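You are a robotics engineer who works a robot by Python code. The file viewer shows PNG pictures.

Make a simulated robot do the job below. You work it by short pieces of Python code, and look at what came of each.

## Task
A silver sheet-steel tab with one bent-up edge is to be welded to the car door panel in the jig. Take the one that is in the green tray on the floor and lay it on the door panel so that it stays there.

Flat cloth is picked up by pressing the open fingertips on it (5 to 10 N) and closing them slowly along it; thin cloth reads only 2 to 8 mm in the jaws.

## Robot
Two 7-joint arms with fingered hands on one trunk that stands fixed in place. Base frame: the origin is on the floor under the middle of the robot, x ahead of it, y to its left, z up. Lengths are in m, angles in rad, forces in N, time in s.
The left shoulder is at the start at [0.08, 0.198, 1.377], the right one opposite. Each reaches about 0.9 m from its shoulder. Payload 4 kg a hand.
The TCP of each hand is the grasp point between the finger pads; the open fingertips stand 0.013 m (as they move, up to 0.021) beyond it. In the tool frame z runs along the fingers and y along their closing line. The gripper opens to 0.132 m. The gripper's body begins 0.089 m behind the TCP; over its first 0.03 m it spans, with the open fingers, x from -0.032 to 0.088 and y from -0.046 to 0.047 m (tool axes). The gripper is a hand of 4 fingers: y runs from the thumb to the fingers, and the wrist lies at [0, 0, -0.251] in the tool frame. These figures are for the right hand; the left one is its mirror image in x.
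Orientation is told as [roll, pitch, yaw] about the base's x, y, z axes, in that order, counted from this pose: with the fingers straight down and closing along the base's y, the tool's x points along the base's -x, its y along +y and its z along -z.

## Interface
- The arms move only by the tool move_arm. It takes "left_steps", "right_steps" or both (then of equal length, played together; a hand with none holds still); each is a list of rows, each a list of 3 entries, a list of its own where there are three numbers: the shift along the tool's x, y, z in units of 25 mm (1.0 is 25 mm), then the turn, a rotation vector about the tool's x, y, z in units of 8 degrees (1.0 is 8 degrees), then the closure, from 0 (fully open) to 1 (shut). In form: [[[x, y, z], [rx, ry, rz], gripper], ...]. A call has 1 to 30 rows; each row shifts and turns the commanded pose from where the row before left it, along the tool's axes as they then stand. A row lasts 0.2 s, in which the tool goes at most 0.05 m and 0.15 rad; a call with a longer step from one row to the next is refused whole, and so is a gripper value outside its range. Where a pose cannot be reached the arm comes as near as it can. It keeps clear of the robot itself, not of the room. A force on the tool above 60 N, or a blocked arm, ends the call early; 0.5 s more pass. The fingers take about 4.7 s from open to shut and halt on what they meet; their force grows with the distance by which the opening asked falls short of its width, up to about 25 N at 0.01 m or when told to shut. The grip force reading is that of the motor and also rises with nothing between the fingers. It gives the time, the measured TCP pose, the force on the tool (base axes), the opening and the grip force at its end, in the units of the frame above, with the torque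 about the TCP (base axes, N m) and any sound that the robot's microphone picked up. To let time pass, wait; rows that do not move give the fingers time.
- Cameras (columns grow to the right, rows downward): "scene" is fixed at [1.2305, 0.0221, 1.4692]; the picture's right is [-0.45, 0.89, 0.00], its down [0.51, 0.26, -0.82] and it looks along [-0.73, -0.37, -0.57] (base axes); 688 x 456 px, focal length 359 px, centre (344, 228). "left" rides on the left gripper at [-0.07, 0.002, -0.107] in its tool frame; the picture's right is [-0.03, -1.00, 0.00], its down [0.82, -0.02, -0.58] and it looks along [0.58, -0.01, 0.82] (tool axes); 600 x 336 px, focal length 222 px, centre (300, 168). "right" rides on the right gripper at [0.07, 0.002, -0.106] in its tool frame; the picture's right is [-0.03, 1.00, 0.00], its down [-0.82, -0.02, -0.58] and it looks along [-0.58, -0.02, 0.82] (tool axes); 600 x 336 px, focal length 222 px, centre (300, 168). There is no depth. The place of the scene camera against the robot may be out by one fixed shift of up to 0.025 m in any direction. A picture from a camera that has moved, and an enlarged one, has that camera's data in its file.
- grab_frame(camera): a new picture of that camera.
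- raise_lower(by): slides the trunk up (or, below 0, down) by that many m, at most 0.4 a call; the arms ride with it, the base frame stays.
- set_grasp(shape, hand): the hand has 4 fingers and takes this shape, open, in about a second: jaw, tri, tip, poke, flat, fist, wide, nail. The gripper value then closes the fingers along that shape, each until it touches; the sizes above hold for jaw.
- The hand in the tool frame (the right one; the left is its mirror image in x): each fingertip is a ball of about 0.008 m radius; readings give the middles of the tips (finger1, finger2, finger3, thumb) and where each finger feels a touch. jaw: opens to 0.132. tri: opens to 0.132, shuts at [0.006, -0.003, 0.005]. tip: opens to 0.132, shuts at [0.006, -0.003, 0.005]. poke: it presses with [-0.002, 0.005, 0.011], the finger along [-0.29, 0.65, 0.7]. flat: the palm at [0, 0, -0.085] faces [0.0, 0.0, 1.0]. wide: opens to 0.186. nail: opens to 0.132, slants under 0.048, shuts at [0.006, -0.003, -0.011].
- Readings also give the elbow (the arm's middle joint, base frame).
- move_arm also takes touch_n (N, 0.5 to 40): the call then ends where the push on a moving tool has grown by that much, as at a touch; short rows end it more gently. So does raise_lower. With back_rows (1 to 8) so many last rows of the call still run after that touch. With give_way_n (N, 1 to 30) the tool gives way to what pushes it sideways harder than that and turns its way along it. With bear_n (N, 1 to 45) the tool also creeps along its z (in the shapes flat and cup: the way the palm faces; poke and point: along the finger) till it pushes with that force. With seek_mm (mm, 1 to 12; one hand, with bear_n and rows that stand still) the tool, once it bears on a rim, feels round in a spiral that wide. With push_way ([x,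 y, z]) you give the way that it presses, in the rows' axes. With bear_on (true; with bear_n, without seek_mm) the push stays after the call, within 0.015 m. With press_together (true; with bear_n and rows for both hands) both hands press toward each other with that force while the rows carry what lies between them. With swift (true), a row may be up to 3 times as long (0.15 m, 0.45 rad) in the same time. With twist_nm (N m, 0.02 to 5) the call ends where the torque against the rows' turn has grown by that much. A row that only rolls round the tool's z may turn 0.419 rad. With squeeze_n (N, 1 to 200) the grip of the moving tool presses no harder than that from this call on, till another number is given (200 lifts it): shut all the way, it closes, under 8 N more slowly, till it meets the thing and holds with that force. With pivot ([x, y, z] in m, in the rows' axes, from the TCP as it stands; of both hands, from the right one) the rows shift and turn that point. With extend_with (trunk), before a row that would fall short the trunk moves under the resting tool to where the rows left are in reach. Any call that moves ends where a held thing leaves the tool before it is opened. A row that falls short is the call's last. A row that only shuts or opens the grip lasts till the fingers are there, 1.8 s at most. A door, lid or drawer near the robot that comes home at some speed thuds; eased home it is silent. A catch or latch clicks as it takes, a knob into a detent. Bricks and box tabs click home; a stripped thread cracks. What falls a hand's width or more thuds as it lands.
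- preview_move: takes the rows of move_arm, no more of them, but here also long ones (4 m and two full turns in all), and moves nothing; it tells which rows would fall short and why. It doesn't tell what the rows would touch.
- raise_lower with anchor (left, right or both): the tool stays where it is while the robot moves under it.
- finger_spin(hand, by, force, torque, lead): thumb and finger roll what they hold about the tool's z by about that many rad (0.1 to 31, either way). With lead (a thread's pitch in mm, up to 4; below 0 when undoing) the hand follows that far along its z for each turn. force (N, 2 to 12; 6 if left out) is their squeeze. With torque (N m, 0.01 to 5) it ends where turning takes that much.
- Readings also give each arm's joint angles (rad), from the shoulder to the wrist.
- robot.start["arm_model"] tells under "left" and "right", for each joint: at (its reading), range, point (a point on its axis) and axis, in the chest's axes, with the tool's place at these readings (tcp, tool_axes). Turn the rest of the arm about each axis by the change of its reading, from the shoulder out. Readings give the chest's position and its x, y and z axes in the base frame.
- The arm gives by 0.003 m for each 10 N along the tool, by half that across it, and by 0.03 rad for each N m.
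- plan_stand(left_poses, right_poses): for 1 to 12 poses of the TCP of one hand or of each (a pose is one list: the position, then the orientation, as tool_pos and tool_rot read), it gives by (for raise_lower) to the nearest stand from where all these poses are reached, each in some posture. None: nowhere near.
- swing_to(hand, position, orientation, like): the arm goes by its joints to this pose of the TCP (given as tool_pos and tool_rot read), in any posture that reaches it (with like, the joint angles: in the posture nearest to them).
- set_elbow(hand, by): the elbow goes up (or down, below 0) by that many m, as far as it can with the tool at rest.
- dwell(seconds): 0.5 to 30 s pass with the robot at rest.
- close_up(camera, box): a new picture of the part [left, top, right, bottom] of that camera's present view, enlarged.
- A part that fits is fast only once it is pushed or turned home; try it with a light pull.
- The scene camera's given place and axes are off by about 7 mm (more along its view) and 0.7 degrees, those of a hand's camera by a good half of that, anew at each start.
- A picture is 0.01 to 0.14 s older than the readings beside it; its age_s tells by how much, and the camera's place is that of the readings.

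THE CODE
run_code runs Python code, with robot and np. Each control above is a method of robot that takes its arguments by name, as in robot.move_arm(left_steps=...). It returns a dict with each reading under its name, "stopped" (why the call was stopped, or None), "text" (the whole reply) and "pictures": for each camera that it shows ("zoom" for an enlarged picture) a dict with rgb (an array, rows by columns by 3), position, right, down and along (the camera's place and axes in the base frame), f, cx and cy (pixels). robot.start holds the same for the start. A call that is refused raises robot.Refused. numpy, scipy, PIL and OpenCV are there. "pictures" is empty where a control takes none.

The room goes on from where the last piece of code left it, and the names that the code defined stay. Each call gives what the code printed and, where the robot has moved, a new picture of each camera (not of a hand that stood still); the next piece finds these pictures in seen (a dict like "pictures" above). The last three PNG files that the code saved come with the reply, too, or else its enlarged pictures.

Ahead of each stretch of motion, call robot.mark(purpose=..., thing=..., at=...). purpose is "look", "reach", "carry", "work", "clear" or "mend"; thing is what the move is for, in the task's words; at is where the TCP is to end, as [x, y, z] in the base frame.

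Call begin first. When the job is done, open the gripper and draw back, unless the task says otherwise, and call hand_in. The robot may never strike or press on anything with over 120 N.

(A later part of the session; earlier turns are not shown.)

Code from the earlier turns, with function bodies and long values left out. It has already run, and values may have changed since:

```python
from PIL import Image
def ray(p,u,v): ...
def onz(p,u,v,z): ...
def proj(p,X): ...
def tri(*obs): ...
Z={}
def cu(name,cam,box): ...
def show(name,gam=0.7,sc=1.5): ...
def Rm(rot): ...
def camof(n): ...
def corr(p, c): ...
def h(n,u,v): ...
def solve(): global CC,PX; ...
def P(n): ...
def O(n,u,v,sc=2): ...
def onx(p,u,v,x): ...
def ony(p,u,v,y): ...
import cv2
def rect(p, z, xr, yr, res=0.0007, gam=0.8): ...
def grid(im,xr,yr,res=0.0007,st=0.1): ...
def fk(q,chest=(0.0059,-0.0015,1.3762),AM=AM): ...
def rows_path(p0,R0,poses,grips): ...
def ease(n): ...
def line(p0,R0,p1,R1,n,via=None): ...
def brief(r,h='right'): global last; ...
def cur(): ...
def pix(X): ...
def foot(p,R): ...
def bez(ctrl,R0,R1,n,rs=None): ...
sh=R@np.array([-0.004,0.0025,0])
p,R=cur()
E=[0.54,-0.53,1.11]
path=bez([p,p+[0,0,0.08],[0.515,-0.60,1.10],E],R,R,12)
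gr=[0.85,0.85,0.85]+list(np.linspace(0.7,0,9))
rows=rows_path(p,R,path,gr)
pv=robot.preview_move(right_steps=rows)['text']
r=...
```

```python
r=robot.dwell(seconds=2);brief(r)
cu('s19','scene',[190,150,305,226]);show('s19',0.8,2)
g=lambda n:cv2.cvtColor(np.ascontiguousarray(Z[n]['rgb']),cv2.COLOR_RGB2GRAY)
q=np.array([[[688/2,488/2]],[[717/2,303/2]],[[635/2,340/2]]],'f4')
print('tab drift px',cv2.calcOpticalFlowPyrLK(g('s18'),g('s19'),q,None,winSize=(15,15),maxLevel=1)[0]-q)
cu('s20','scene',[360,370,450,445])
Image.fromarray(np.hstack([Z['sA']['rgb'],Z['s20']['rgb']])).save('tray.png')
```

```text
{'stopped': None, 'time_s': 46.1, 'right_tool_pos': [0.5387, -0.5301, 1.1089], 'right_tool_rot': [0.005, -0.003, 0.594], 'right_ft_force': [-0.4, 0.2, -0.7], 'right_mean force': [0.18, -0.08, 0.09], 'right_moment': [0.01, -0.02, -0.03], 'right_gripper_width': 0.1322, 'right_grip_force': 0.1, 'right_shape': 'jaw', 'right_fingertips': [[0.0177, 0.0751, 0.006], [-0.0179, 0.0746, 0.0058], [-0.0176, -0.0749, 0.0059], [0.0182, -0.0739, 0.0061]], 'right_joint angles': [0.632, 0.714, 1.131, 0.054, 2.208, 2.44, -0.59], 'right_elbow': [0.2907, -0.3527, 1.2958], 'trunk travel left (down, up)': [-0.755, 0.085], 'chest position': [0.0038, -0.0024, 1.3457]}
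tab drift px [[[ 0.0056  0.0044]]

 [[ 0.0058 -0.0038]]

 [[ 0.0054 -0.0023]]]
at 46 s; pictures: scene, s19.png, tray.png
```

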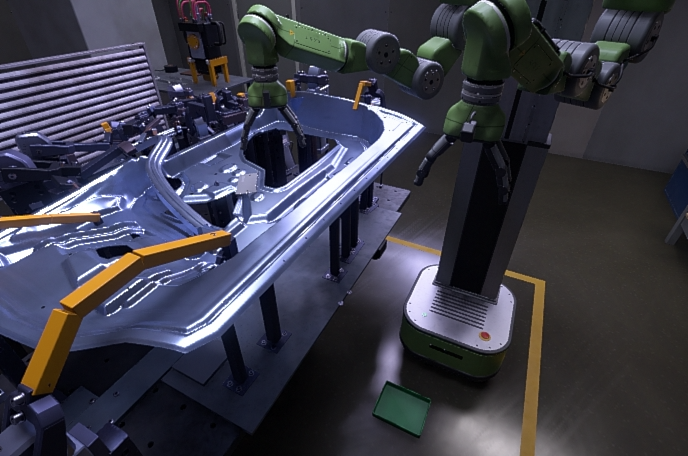

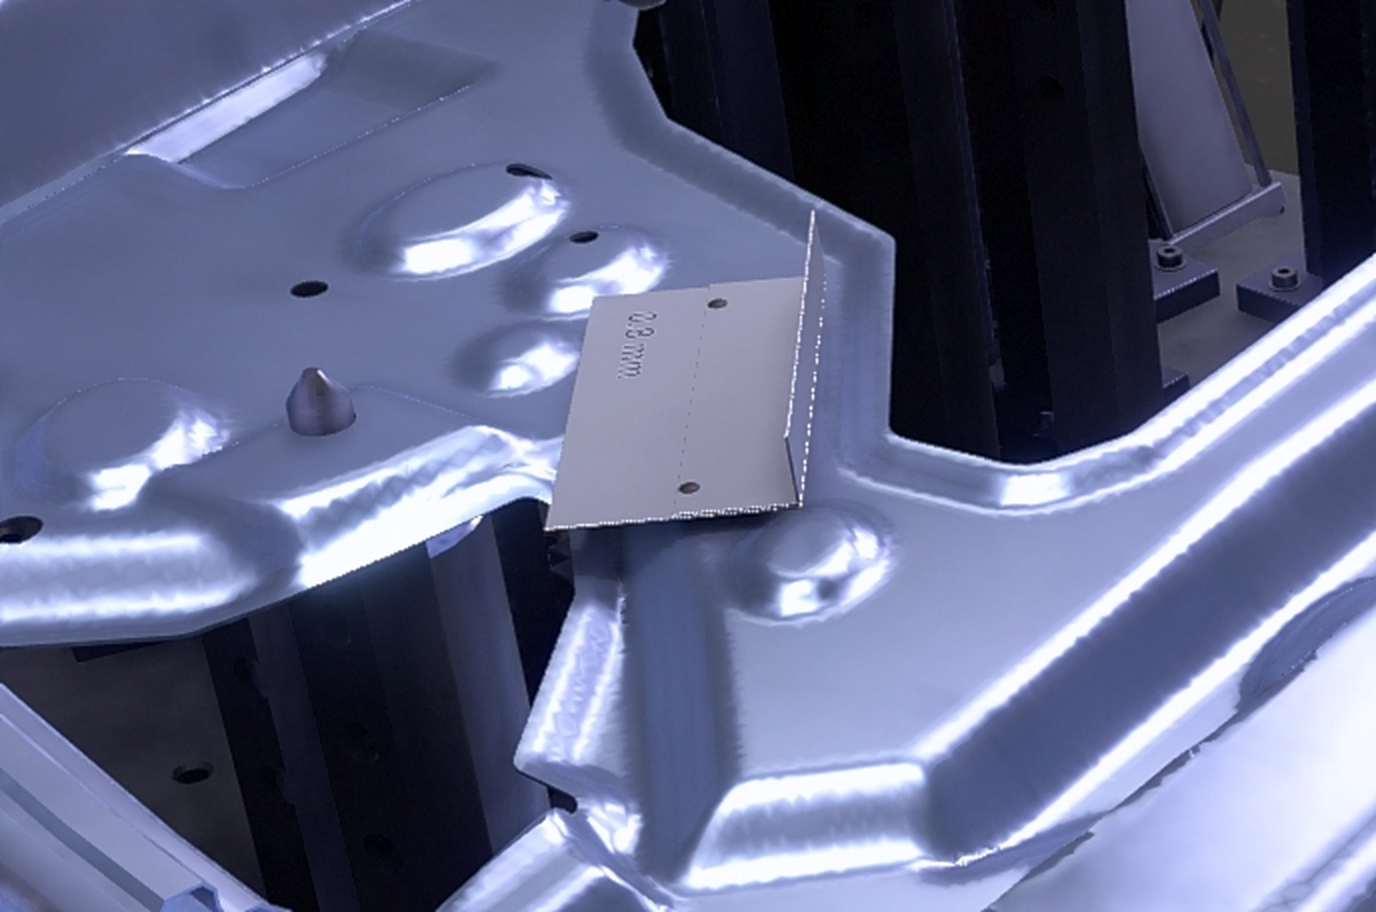

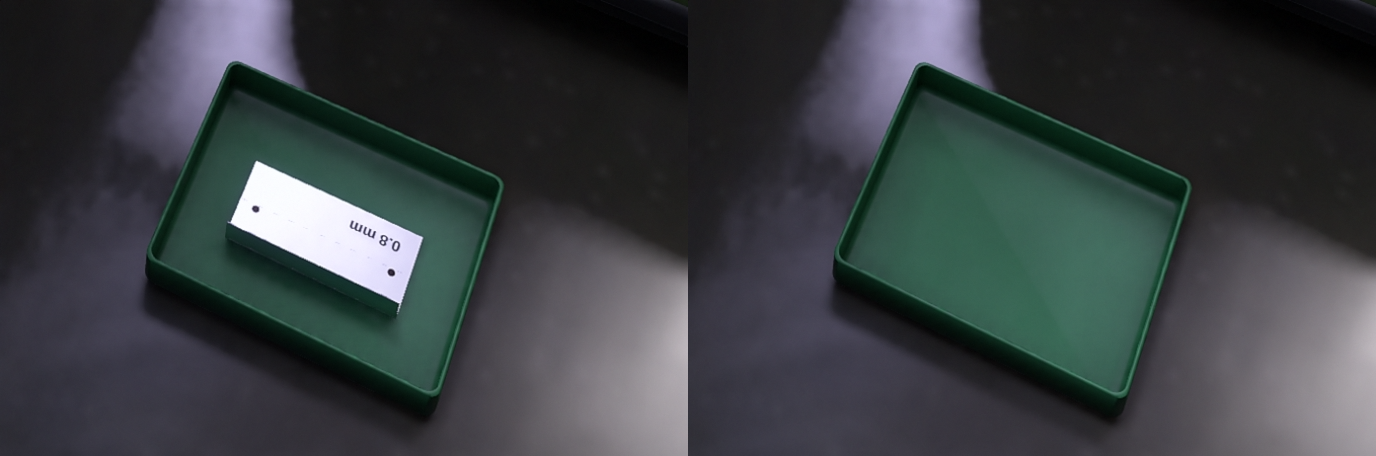

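Request:
hand_in()

```text
Handed in.
```

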